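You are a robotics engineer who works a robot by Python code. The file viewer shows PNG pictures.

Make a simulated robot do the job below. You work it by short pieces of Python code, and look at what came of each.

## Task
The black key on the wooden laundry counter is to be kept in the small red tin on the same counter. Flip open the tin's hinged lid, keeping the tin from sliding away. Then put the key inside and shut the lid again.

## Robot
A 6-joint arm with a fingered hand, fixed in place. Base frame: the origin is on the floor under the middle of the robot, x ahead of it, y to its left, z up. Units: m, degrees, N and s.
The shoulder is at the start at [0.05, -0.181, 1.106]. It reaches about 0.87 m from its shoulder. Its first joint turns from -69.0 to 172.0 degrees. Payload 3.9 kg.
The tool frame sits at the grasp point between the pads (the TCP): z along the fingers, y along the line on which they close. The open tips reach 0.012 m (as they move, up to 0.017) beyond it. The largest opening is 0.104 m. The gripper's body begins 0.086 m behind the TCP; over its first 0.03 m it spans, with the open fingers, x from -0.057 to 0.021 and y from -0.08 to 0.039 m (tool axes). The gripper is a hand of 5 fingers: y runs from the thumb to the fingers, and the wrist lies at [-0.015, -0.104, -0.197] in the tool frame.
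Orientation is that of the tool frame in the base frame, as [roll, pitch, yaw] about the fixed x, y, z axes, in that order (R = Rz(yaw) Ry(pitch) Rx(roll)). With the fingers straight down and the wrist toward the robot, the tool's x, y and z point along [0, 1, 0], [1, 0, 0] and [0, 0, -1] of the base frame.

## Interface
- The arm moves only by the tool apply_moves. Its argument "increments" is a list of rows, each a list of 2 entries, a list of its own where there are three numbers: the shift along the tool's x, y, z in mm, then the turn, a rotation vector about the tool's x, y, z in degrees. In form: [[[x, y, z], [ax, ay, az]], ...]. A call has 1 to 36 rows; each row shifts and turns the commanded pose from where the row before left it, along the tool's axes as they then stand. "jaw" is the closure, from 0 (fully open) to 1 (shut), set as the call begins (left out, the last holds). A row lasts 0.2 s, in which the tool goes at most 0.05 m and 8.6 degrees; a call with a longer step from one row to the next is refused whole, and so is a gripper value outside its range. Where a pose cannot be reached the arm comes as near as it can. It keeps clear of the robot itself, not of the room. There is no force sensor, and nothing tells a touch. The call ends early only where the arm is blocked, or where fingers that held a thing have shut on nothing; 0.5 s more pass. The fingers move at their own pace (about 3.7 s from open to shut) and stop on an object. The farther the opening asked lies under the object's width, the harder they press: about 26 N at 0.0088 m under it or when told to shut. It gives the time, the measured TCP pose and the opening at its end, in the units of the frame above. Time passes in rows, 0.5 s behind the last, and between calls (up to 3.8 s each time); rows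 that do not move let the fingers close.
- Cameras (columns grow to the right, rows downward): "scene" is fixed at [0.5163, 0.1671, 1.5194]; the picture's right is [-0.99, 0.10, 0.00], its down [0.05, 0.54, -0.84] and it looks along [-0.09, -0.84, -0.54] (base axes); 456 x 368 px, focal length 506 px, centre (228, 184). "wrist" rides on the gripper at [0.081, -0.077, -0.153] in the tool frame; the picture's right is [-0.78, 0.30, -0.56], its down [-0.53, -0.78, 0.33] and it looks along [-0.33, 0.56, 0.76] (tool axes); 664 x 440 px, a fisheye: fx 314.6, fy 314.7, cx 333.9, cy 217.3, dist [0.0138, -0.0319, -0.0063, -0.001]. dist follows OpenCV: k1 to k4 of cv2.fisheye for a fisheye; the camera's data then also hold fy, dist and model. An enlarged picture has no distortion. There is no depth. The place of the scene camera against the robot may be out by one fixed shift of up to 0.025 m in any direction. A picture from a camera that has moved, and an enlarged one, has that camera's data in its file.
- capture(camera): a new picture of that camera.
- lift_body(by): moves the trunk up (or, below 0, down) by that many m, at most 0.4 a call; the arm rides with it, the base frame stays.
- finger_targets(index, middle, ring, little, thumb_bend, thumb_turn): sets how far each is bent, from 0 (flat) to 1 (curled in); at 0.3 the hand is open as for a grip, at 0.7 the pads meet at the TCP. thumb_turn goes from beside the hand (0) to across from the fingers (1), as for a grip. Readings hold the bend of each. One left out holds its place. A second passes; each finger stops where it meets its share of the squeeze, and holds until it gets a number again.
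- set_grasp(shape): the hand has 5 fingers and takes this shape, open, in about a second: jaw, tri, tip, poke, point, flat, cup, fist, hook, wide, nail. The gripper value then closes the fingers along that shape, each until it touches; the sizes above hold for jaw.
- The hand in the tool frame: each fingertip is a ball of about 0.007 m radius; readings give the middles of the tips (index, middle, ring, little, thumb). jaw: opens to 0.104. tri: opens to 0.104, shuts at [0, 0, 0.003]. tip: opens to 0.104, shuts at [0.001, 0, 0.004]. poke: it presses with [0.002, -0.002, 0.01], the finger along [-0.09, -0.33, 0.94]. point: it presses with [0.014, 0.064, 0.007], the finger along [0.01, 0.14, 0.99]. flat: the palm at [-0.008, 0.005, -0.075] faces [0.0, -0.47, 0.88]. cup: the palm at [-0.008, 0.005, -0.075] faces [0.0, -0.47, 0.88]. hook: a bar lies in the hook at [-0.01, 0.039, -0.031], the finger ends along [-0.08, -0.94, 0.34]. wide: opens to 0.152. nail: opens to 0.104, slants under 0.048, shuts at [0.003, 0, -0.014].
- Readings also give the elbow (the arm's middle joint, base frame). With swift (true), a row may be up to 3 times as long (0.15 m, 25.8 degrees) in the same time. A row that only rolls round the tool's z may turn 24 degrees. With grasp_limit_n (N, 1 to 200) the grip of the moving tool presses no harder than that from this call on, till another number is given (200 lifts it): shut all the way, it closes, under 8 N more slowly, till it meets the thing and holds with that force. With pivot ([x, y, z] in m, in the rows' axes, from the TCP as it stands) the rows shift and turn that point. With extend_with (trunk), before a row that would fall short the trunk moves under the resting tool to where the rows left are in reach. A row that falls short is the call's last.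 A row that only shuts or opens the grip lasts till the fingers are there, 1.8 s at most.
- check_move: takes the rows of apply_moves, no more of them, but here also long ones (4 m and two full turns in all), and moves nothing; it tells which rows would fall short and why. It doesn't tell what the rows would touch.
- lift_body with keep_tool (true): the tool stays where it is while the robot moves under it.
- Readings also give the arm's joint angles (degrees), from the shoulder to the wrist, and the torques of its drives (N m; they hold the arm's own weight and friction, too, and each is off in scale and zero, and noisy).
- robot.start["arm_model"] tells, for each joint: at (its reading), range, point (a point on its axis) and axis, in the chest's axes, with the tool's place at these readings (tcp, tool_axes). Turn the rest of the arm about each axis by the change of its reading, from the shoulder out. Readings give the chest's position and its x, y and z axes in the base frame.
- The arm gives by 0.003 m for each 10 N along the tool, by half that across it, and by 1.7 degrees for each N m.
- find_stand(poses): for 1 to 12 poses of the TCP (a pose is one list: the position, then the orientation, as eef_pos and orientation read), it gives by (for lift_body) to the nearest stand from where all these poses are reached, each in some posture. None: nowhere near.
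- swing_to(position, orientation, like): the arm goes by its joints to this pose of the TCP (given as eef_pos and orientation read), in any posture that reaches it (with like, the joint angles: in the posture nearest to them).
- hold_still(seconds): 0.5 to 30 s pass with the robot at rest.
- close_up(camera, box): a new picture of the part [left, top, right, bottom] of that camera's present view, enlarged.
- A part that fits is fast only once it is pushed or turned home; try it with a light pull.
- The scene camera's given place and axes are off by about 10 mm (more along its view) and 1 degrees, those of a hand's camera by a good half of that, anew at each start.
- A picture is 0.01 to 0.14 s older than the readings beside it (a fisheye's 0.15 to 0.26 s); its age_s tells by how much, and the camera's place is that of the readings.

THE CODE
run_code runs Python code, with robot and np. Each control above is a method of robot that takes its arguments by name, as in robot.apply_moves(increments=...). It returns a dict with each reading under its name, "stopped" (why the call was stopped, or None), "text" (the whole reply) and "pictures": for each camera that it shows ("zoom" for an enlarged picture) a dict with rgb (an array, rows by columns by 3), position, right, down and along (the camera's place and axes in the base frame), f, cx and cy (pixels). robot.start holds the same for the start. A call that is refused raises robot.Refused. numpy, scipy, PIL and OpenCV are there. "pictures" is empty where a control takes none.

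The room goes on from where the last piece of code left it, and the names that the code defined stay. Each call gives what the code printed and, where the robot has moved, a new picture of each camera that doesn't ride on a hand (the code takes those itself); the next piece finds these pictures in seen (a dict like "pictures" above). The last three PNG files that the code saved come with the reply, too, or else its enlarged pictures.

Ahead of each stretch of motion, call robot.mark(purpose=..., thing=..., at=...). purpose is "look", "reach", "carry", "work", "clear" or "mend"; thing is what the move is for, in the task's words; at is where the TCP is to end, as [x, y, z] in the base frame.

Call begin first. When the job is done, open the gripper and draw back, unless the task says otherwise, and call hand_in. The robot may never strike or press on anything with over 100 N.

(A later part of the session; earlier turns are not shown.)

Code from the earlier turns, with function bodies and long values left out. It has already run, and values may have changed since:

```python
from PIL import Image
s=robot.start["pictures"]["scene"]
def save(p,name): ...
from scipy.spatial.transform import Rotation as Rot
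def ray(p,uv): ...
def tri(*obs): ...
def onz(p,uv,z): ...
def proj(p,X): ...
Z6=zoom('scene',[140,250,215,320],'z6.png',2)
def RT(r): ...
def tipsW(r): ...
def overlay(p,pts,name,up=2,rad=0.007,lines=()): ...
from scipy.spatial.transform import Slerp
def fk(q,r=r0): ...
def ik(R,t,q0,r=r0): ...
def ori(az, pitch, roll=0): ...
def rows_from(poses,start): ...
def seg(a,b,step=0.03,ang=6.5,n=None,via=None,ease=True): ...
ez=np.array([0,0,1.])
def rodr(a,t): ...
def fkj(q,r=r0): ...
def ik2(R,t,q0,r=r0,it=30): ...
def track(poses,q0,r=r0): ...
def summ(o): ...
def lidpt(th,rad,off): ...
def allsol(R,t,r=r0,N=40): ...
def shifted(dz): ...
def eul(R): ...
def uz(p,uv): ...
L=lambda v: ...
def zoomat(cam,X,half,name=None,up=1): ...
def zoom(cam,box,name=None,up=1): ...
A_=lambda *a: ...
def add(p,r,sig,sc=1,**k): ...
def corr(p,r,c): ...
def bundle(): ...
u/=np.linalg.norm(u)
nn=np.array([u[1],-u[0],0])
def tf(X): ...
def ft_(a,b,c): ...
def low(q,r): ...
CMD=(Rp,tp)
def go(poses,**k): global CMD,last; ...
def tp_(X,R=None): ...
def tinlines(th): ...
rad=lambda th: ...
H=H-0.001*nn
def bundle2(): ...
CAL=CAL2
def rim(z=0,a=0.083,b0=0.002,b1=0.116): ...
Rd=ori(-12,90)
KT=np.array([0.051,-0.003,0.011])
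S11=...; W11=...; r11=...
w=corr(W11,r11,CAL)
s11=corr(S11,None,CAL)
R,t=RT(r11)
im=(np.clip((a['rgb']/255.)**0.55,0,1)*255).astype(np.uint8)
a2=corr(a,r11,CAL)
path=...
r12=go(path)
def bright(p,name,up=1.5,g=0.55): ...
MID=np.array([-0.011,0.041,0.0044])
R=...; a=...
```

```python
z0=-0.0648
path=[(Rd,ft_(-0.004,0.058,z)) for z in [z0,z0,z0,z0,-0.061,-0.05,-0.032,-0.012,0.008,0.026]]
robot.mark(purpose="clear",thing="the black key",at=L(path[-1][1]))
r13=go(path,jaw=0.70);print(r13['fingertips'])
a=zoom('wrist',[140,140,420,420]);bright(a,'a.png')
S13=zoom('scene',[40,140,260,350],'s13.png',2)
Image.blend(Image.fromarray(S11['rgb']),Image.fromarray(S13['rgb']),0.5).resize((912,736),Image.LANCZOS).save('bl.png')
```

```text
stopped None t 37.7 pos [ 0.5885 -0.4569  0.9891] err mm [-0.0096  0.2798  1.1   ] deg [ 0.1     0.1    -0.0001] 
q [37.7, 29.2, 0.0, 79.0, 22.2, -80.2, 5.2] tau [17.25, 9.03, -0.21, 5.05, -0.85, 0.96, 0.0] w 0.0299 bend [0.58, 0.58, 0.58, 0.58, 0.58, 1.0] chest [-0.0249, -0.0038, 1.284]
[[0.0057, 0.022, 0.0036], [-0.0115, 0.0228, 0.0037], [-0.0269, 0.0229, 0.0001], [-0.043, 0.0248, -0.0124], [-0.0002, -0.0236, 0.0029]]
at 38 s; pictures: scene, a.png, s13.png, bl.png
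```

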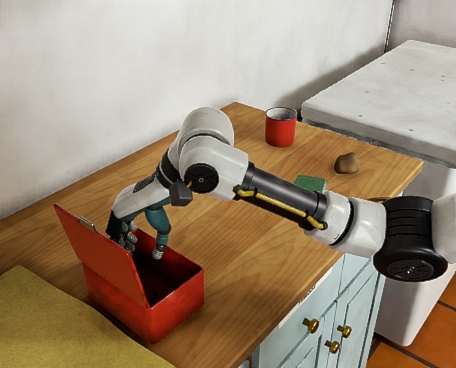

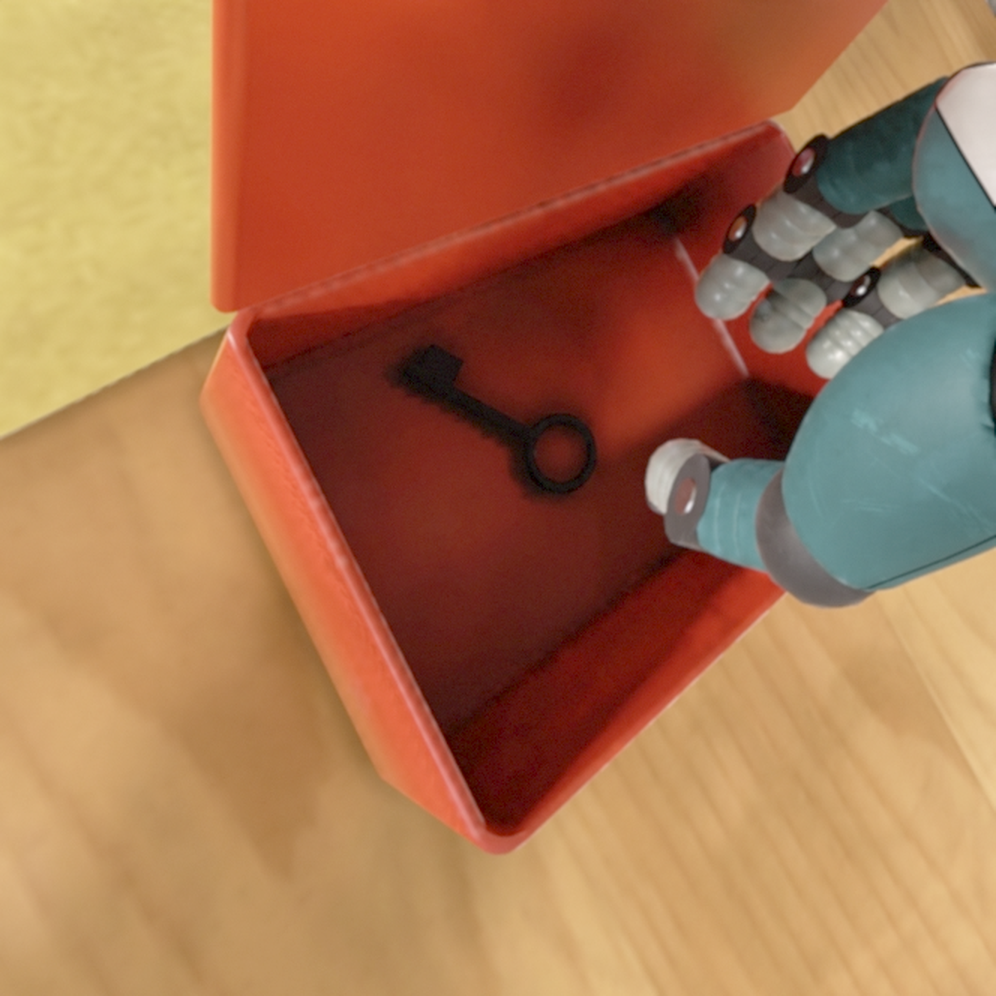

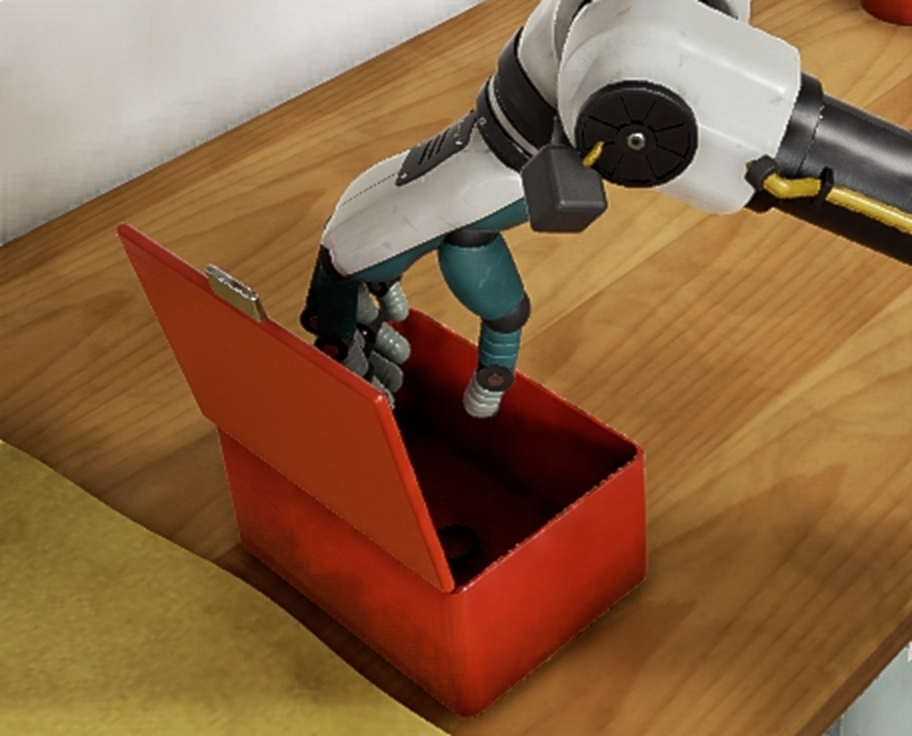

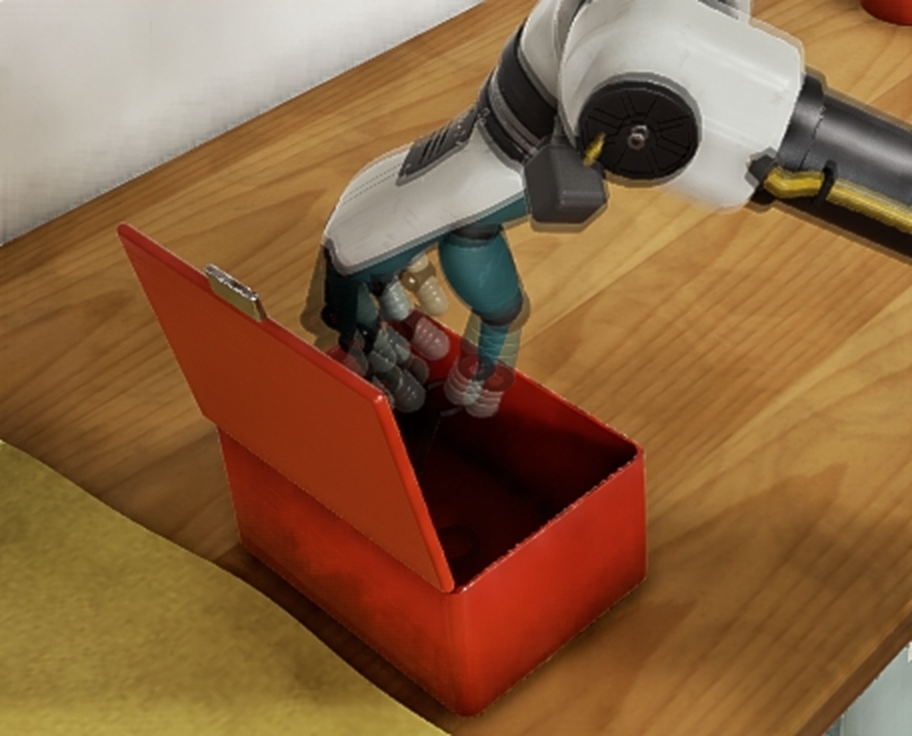

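```python
from scipy.interpolate import CubicSpline
H2=H-0.0025*nn+0.002*ez
def lp(th,rad,off,uu=0):
    c,sn=np.cos(np.radians(th)),np.sin(np.radians(th));return H2+rad*(c*nn+sn*ez)+off*(-sn*nn+c*ez)+uu*u
CH=[[(0.006,0.030,0.004,.0073),(0.007,0.037,-0.012,.008),(0.007,0.040,-0.036,.0095)],[(-0.011,0.030,0.0044,.0073),(-0.011,0.042,-0.008,.008),(-0.011,0.052,-0.033,.0095)],[(-0.027,0.031,0,.0073),(-0.028,0.043,-0.012,.008),(-0.029,0.05,-0.037,.0095)],[(-0.043,0.033,-0.012,.0073),(-0.045,0.04,-0.027,.008)],[(0,-0.031,0.003,.008),(0,-0.037,-0.017,.01),(0,-0.035,-0.055,.014)]]
SP=np.array([np.array(c[i])*(1-a)+np.array(c[i+1])*a for c in CH for i in range(len(c)-1) for a in [0,.33,.66,1]])
def clear(R,t,th):
    X=SP[:,:3]@R.T+t-H2;c,sn=np.cos(np.radians(th)),np.sin(np.radians(th));Q=np.c_[X@u,X@(c*nn+sn*ez),X@(-sn*nn+c*ez)]
    def box(cen,h): return np.linalg.norm(np.maximum(np.abs(Q-cen)-h,0),axis=1)
    d=np.minimum(box([0,0.061,0],[0.085,0.059,0.0022]),box([0,0.127,0],[0.016,0.007,0.0022]))-SP[:,3]
    return round(d.min()*1000,1),int(d.argmin())
Rc=ori(40,80)@Rot.from_euler('y',-4,degrees=True).as_matrix();MID=np.array([-0.011,0.030,0.0044])
m0=CMD[1]+CMD[0]@MID
wp=np.array([m0,ft_(0.022,0.040,0.085),ft_(0.014,0.020,0.138),ft_(0.008,-0.016,0.162),ft_(0.005,-0.044,0.147),lp(100,0.120,0.021,0.004)])
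cl=np.r_[0,np.cumsum(np.linalg.norm(np.diff(wp,axis=0),axis=1)**0.7)];cs=CubicSpline(cl/cl[-1],wp,bc_type='natural')
sl=Slerp([0,1],Rot.from_matrix([CMD[0],Rc]));N=14;pathA=[]
for i in range(1,N+1):
    x=i/N;x=min(1,0.6*x+0.4*(3*x*x-2*x**3));R=sl(min(1,x/0.8)).as_matrix();pathA.append((R,cs(x)-R@MID))
for R,t in pathA: print(tf(t+R@MID),clear(R,t,100))
radc=lambda th:0.107+th*1.15e-4
for th in [100,90,75,60,45,30,15,0]: print(th,clear(Rc,lp(th,radc(th),0.0095,0.004)-Rc@MID,th))
arc=[(Rc,lp(th,radc(th),0.0095,0.004)-Rc@MID) for th in range(100,-1,-10)]
o=track(pathA+arc,r13['joint angles'],r13);print(summ(o))
print(robot.check_move(increments=rows_from(pathA+arc,CMD))['text']);print(np.abs([np.linalg.norm(r[1]) for r in rows_from(pathA,CMD)]).max())
```

```text
[0.0262 0.0486 0.0337] (np.float64(30.3), 3)
[0.0253 0.0464 0.0484] (np.float64(31.3), 3)
[0.024  0.0438 0.0652] (np.float64(32.3), 3)
[0.0222 0.0403 0.0834] (np.float64(33.1), 3)
[0.0197 0.0358 0.1025] (np.float64(33.1), 3)
[0.0168 0.0292 0.1215] (np.float64(31.3), 3)
[0.0138 0.0192 0.1391] (np.float64(28.2), 1)
[0.011  0.0052 0.1537] (np.float64(23.0), 0)
[ 0.0085 -0.0115  0.1615] (np.float64(20.8), 0)
[ 0.0066 -0.0286  0.1597] (np.float64(18.3), 0)
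[ 0.0053 -0.0414  0.1508] (np.float64(14.6), 8)
[ 0.0046 -0.0464  0.1389] (np.float64(11.9), 8)
[ 0.0042 -0.046   0.1269] (np.float64(10.2), 16)
[ 0.004  -0.044   0.1165] (np.float64(9.9), 16)
100 (np.float64(-0.9), 16)
90 (np.float64(-0.4), 16)
75 (np.float64(-0.0), 8)
60 (np.float64(0.0), 8)
45 (np.float64(-0.0), 8)
30 (np.float64(-0.0), 0)
15 (np.float64(-0.4), 0)
0 (np.float64(-0.8), 0)
err 0.0002 minsv 0.063 margin 23
every row is in reach
fingertips at the last pose, as now bent (base frame): [[0.544, -0.487, 0.972], [0.555, -0.5, 0.973], [0.565, -0.513, 0.978], [0.574, -0.524, 0.991], [0.513, -0.521, 0.965]]
5.6255031488342295
at 38 s; pictures: scene
```

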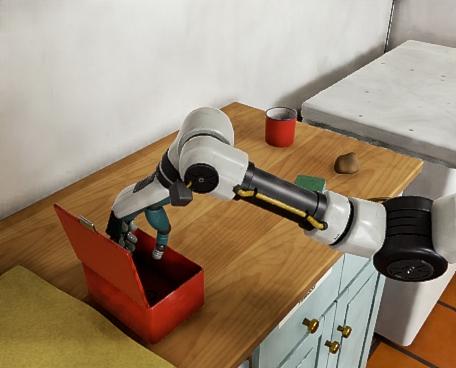

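```python
robot.mark(purpose="reach",thing="the tin's hinged lid",at=L(pathA[-1][1]))
r14=go(pathA,jaw=0.55);print(r14['fingertips'],tf(tipsW(r14)))
S14=zoom('scene',[20,130,250,350],'s14.png',1.6)
if r14['stopped'] is None and np.linalg.norm(RT(r14)[1]-CMD[1])<0.006:
    path=[(Rc,lp(th,radc(th),0.0098,0.004)-Rc@MID) for th in [102,98,93,87,81,75,69,63]]
    robot.mark(purpose="work",thing="the tin's hinged lid",at=L(path[-1][1]))
    r15=go(path);print(tf(tipsW(r15)))
    S15=zoom('scene',[20,130,250,350])
    overlay(corr(S15,None,CAL),[],'s15.png',2,lines=[(lp(63,0.12,0,-0.085),lp(63,0.12,0,0.085))]+rim())
    W15=robot.capture(camera="wrist")['pictures']['wrist'];save(W15,'w15.png')
```

```text
stopped None t 40.9 pos [ 0.6387 -0.4019  1.0763] err mm [ 1.4627  1.1013 -0.5878] deg [ 0.0112  0.4664 -0.116 ] 
q [57.5, 30.6, 0.0, 62.4, 54.4, -88.3, -47.4] tau [19.77, 6.39, -0.09, 5.15, 0.01, 0.83, 0.04] w 0.0454 bend [0.52, 0.52, 0.52, 0.52, 0.54, 1.0] chest [-0.0244, -0.0039, 1.284]
[[0.007, 0.0308, 0.0044], [-0.0108, 0.0302, 0.0037], [-0.0271, 0.0305, -0.0007], [-0.043, 0.0333, -0.0122], [-0.0003, -0.0308, 0.0037]] [[-0.0137 -0.048   0.1149]
 [ 0.0039 -0.046   0.1166]
 [ 0.0198 -0.0443  0.1219]
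 [ 0.035  -0.0439  0.1347]
 [-0.0105  0.0132  0.1053]]
stopped None t 43.0 pos [ 0.5762 -0.4615  1.0704] err mm [-0.0084  0.1665  1.8004] deg [0.0242 0.3332 0.0632] 
q [47.6, 43.0, 0.0, 71.4, 67.9, -88.2, -46.2] tau [17.74, 9.25, 0.01, 4.53, -0.08, 0.75, -0.03] w 0.0452 bend [0.52, 0.52, 0.52, 0.52, 0.54, 1.0] chest [-0.024, -0.0062, 1.2831]
[[-0.014   0.0383  0.109 ]
 [ 0.0036  0.0404  0.1107]
 [ 0.0196  0.0422  0.1161]
 [ 0.0347  0.0426  0.1289]
 [-0.0109  0.0995  0.0994]]
at 43 s; pictures: scene, s14.png, s15.png, w15.png
```

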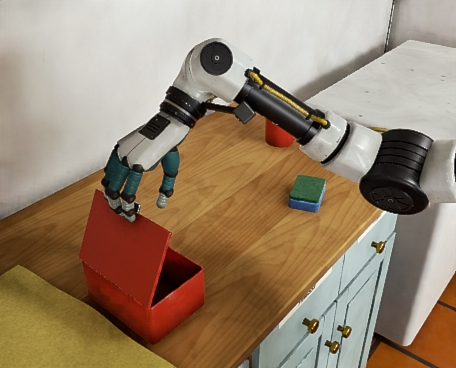

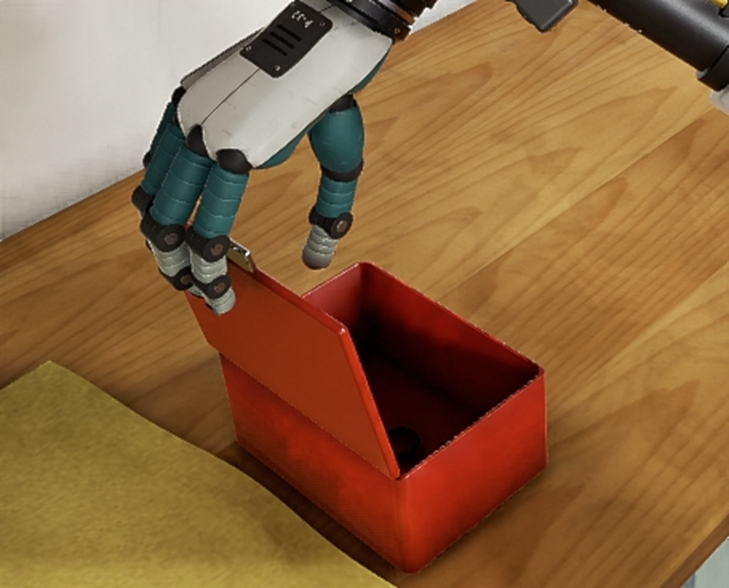

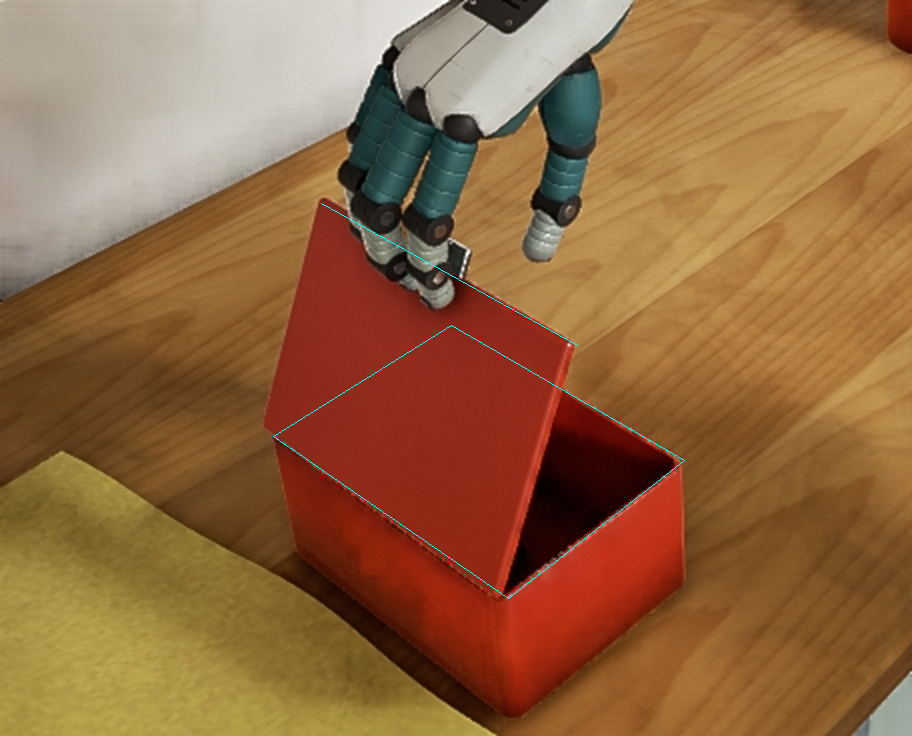

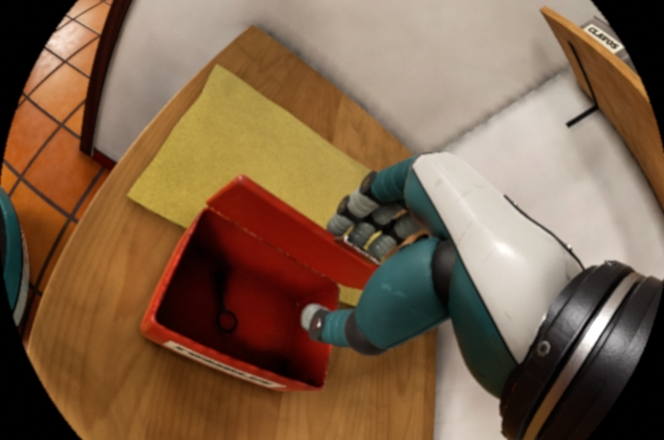

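```python
path=[(Rc,lp(th,radc(th),0.0098,0.004)-Rc@MID) for th in [58,52,45,38,31,24,17,11,6,2.5,0.5]]+[(Rc,lp(0,radc(0),0.0088,0.004)-Rc@MID)]
robot.mark(purpose="work",thing="the tin's hinged lid",at=L(path[-1][1]))
r16=go(path);print(tf(tipsW(r16)))
S16=zoom('scene',[70,200,230,350],'s16.png',2)
S16b=zoom('scene',[140,250,215,320],'s16b.png',2)
W16=zoomat('wrist',ft_(-0.03,0.115,0),110,'w16.png',1.4)
```

```text
stopped None t 45.7 pos [ 0.5309 -0.5063  0.9735] err mm [ 0.7343 -0.374   2.3425] deg [-0.0758  0.3332  0.0635] 
q [33.6, 49.7, 0.0, 67.8, 79.3, -77.5, -57.0] tau [11.8, 13.32, -0.07, 3.71, -0.13, 0.23, -0.08] w 0.0457 bend [0.52, 0.52, 0.52, 0.52, 0.54, 1.0] chest [-0.0256, -0.0057, 1.2842]
[[-0.0124  0.1023  0.0125]
 [ 0.0045  0.1041  0.0138]
 [ 0.0205  0.1059  0.0192]
 [ 0.0356  0.1064  0.032 ]
 [-0.01    0.1632  0.0025]]
at 46 s; pictures: scene, s16.png, s16b.png, w16.png
```

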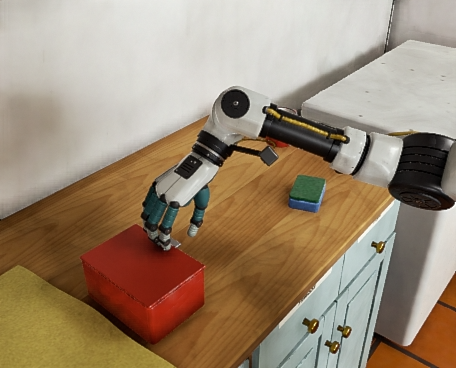

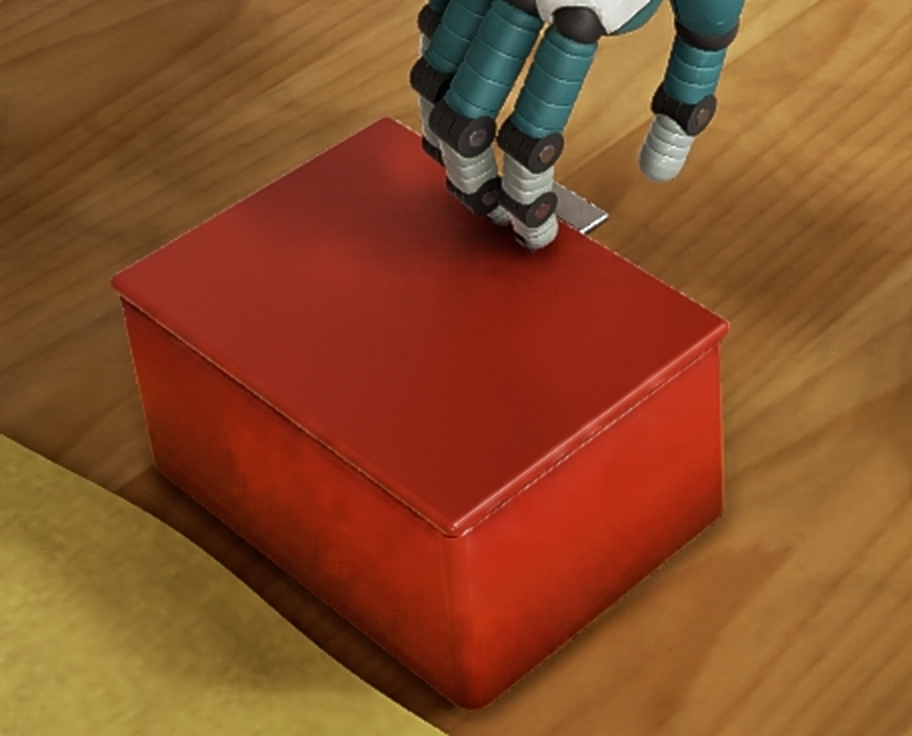

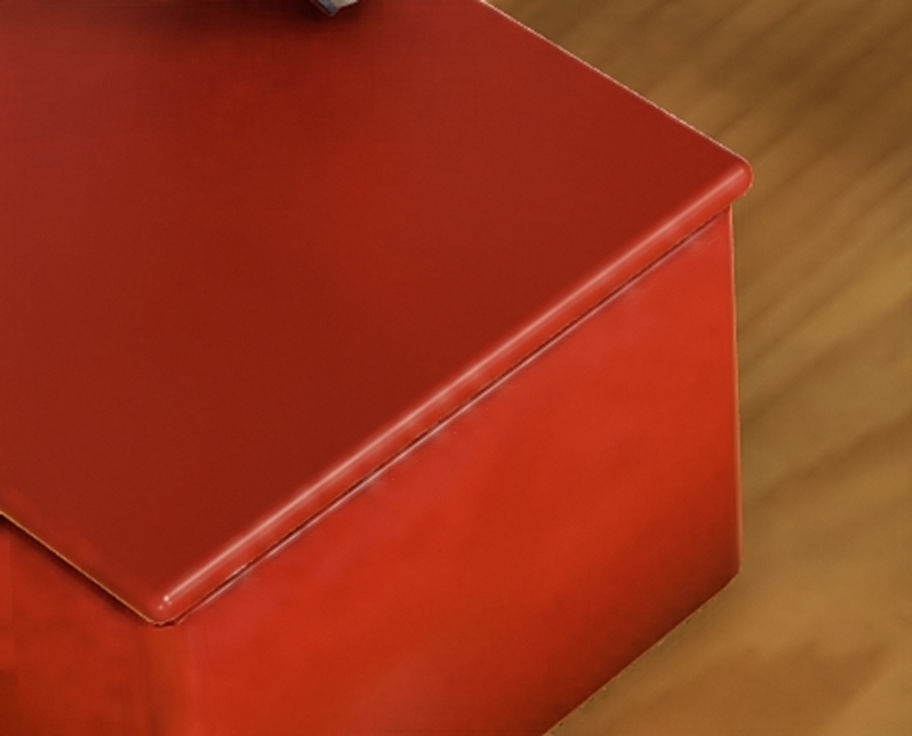

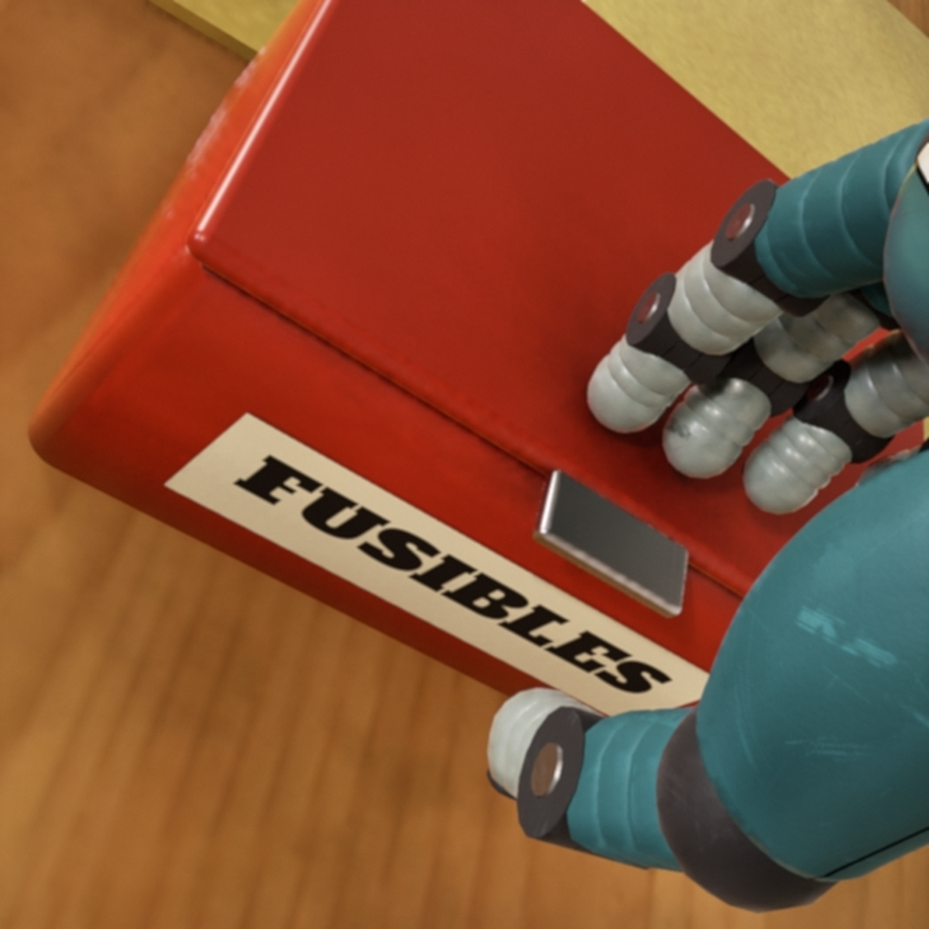

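```python
end=(Rc,CMD[1]+0.125*ez+0.025*nn)
path=seg(CMD,end,n=6)
c=robot.check_move(increments=rows_from(path,CMD));print(c['text'],summ(track(path,r16['joint angles'],r16)))
if 'every row is in reach' in c['text']:
    robot.mark(purpose="clear",thing="the small red tin",at=L(end[1]))
    r17=go(seg(CMD,end,n=8),jaw=0.0)
    S17=zoom('scene',[70,200,230,350],'s17.png',2)
    S17b=zoom('scene',[140,250,215,320],'s17b.png',2)
    sf=robot.capture(camera='scene')['pictures']['scene']
    Image.blend(Image.fromarray(s['rgb']),Image.fromarray(sf['rgb']),0.5).resize((912,736),Image.LANCZOS).save('bl.png')
    c6=corr(Z6,None,CAL)
    print([onz(c6,A_(*b)/2,0.965)-onz(c6,A_(*a)/2,0.965) for a,b in [((196,583),(166,601)),((766,156),(751,175))]])
```

```text
every row is in reach
fingertips at the last pose, as now bent (base frame): [[0.533, -0.499, 1.098], [0.543, -0.512, 1.099], [0.553, -0.525, 1.104], [0.562, -0.537, 1.117], [0.489, -0.543, 1.088]] err 0.0000 minsv 0.058 margin 28
stopped None t 47.8 pos [ 0.5123 -0.5243  1.098 ] err mm [ 0.1575 -1.0488  1.8425] deg [ 0.2175  0.1535 -0.0701] 
q [40.6, 58.2, 0.0, 74.9, 83.8, -87.3, -47.2] tau [14.38, 13.38, 0.03, 3.43, -0.01, 0.8, -0.04] w 0.0962 bend [0.31, 0.3, 0.3, 0.3, 0.33, 0.97] chest [-0.0252, -0.0062, 1.2841]
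[array([0.0041, 0.0029, 0.    ]), array([0.0026, 0.004 , 0.    ])]
at 49 s; pictures: scene, s17.png, s17b.png, bl.png
```

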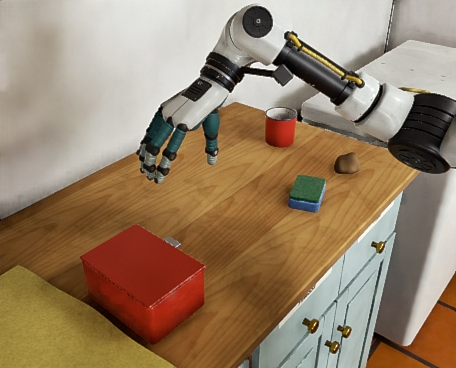

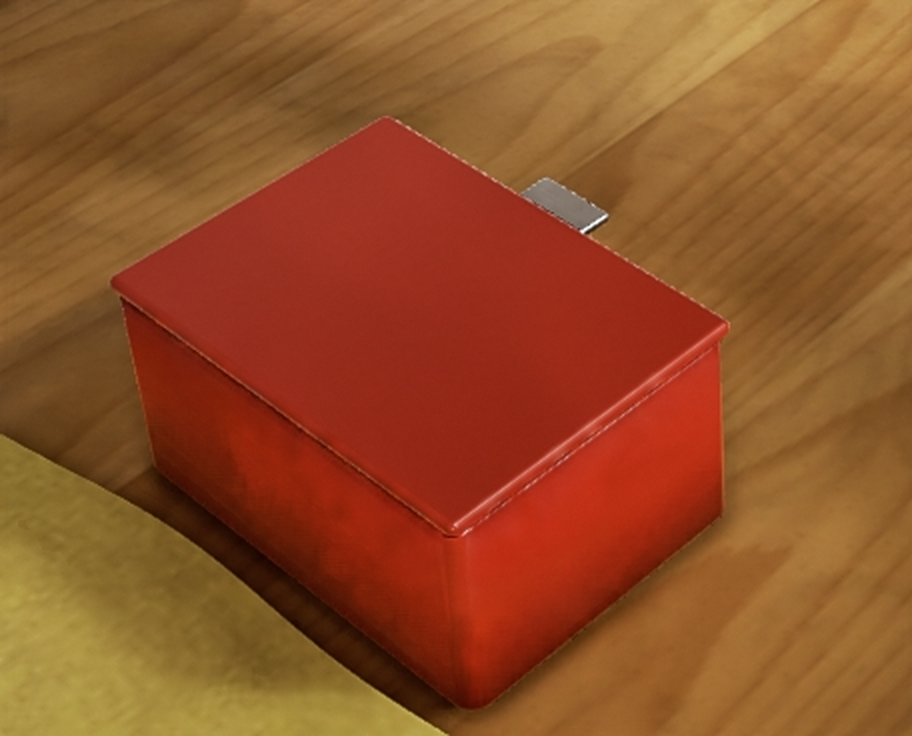

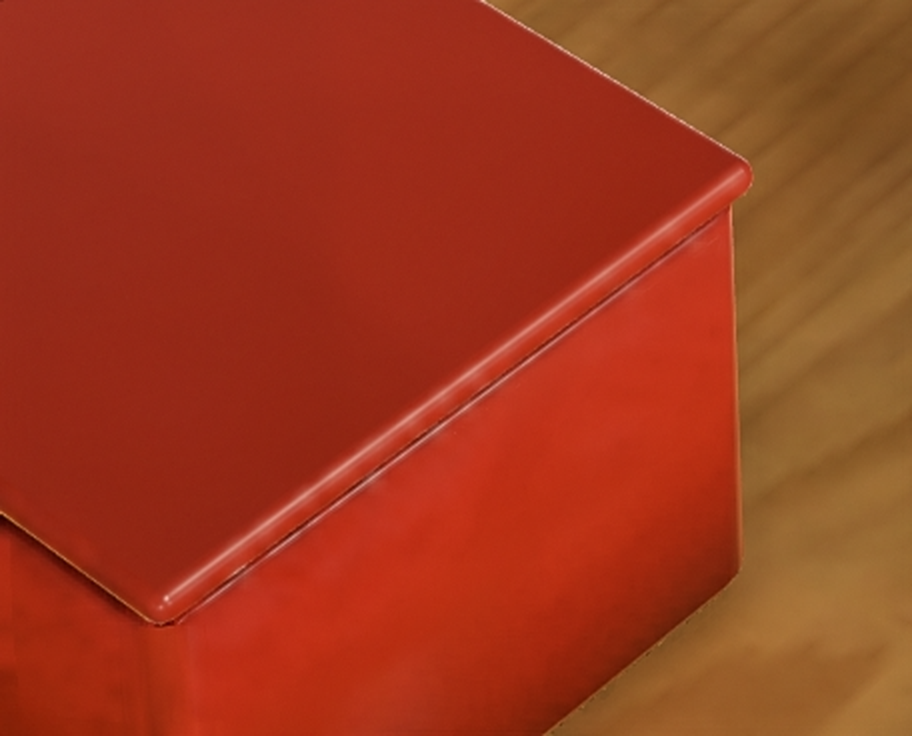

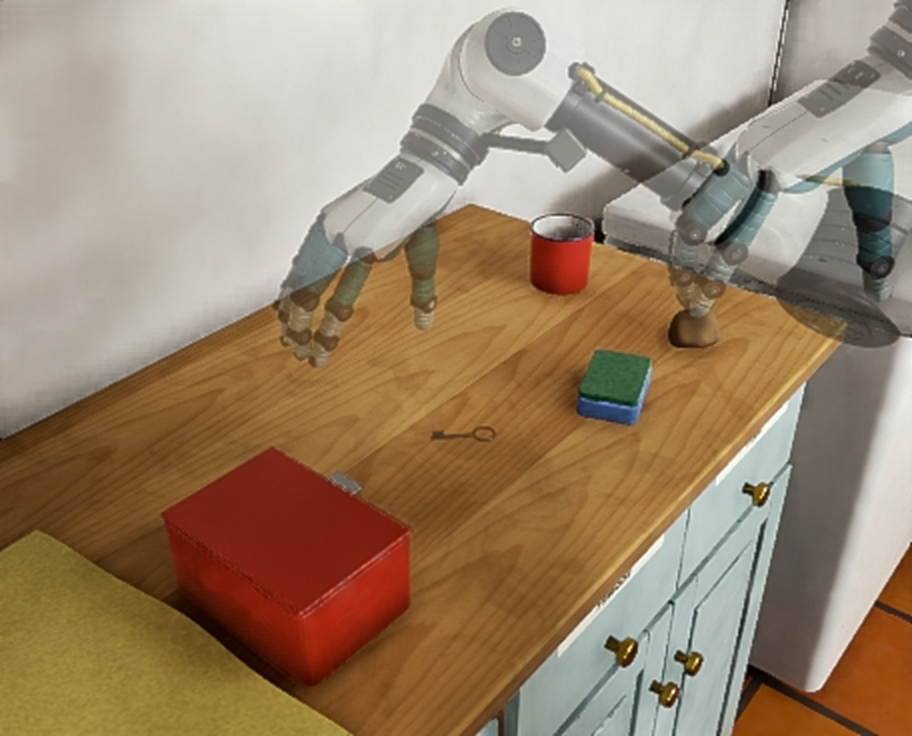

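Request:
hand_in()

```text
Handed in.
```

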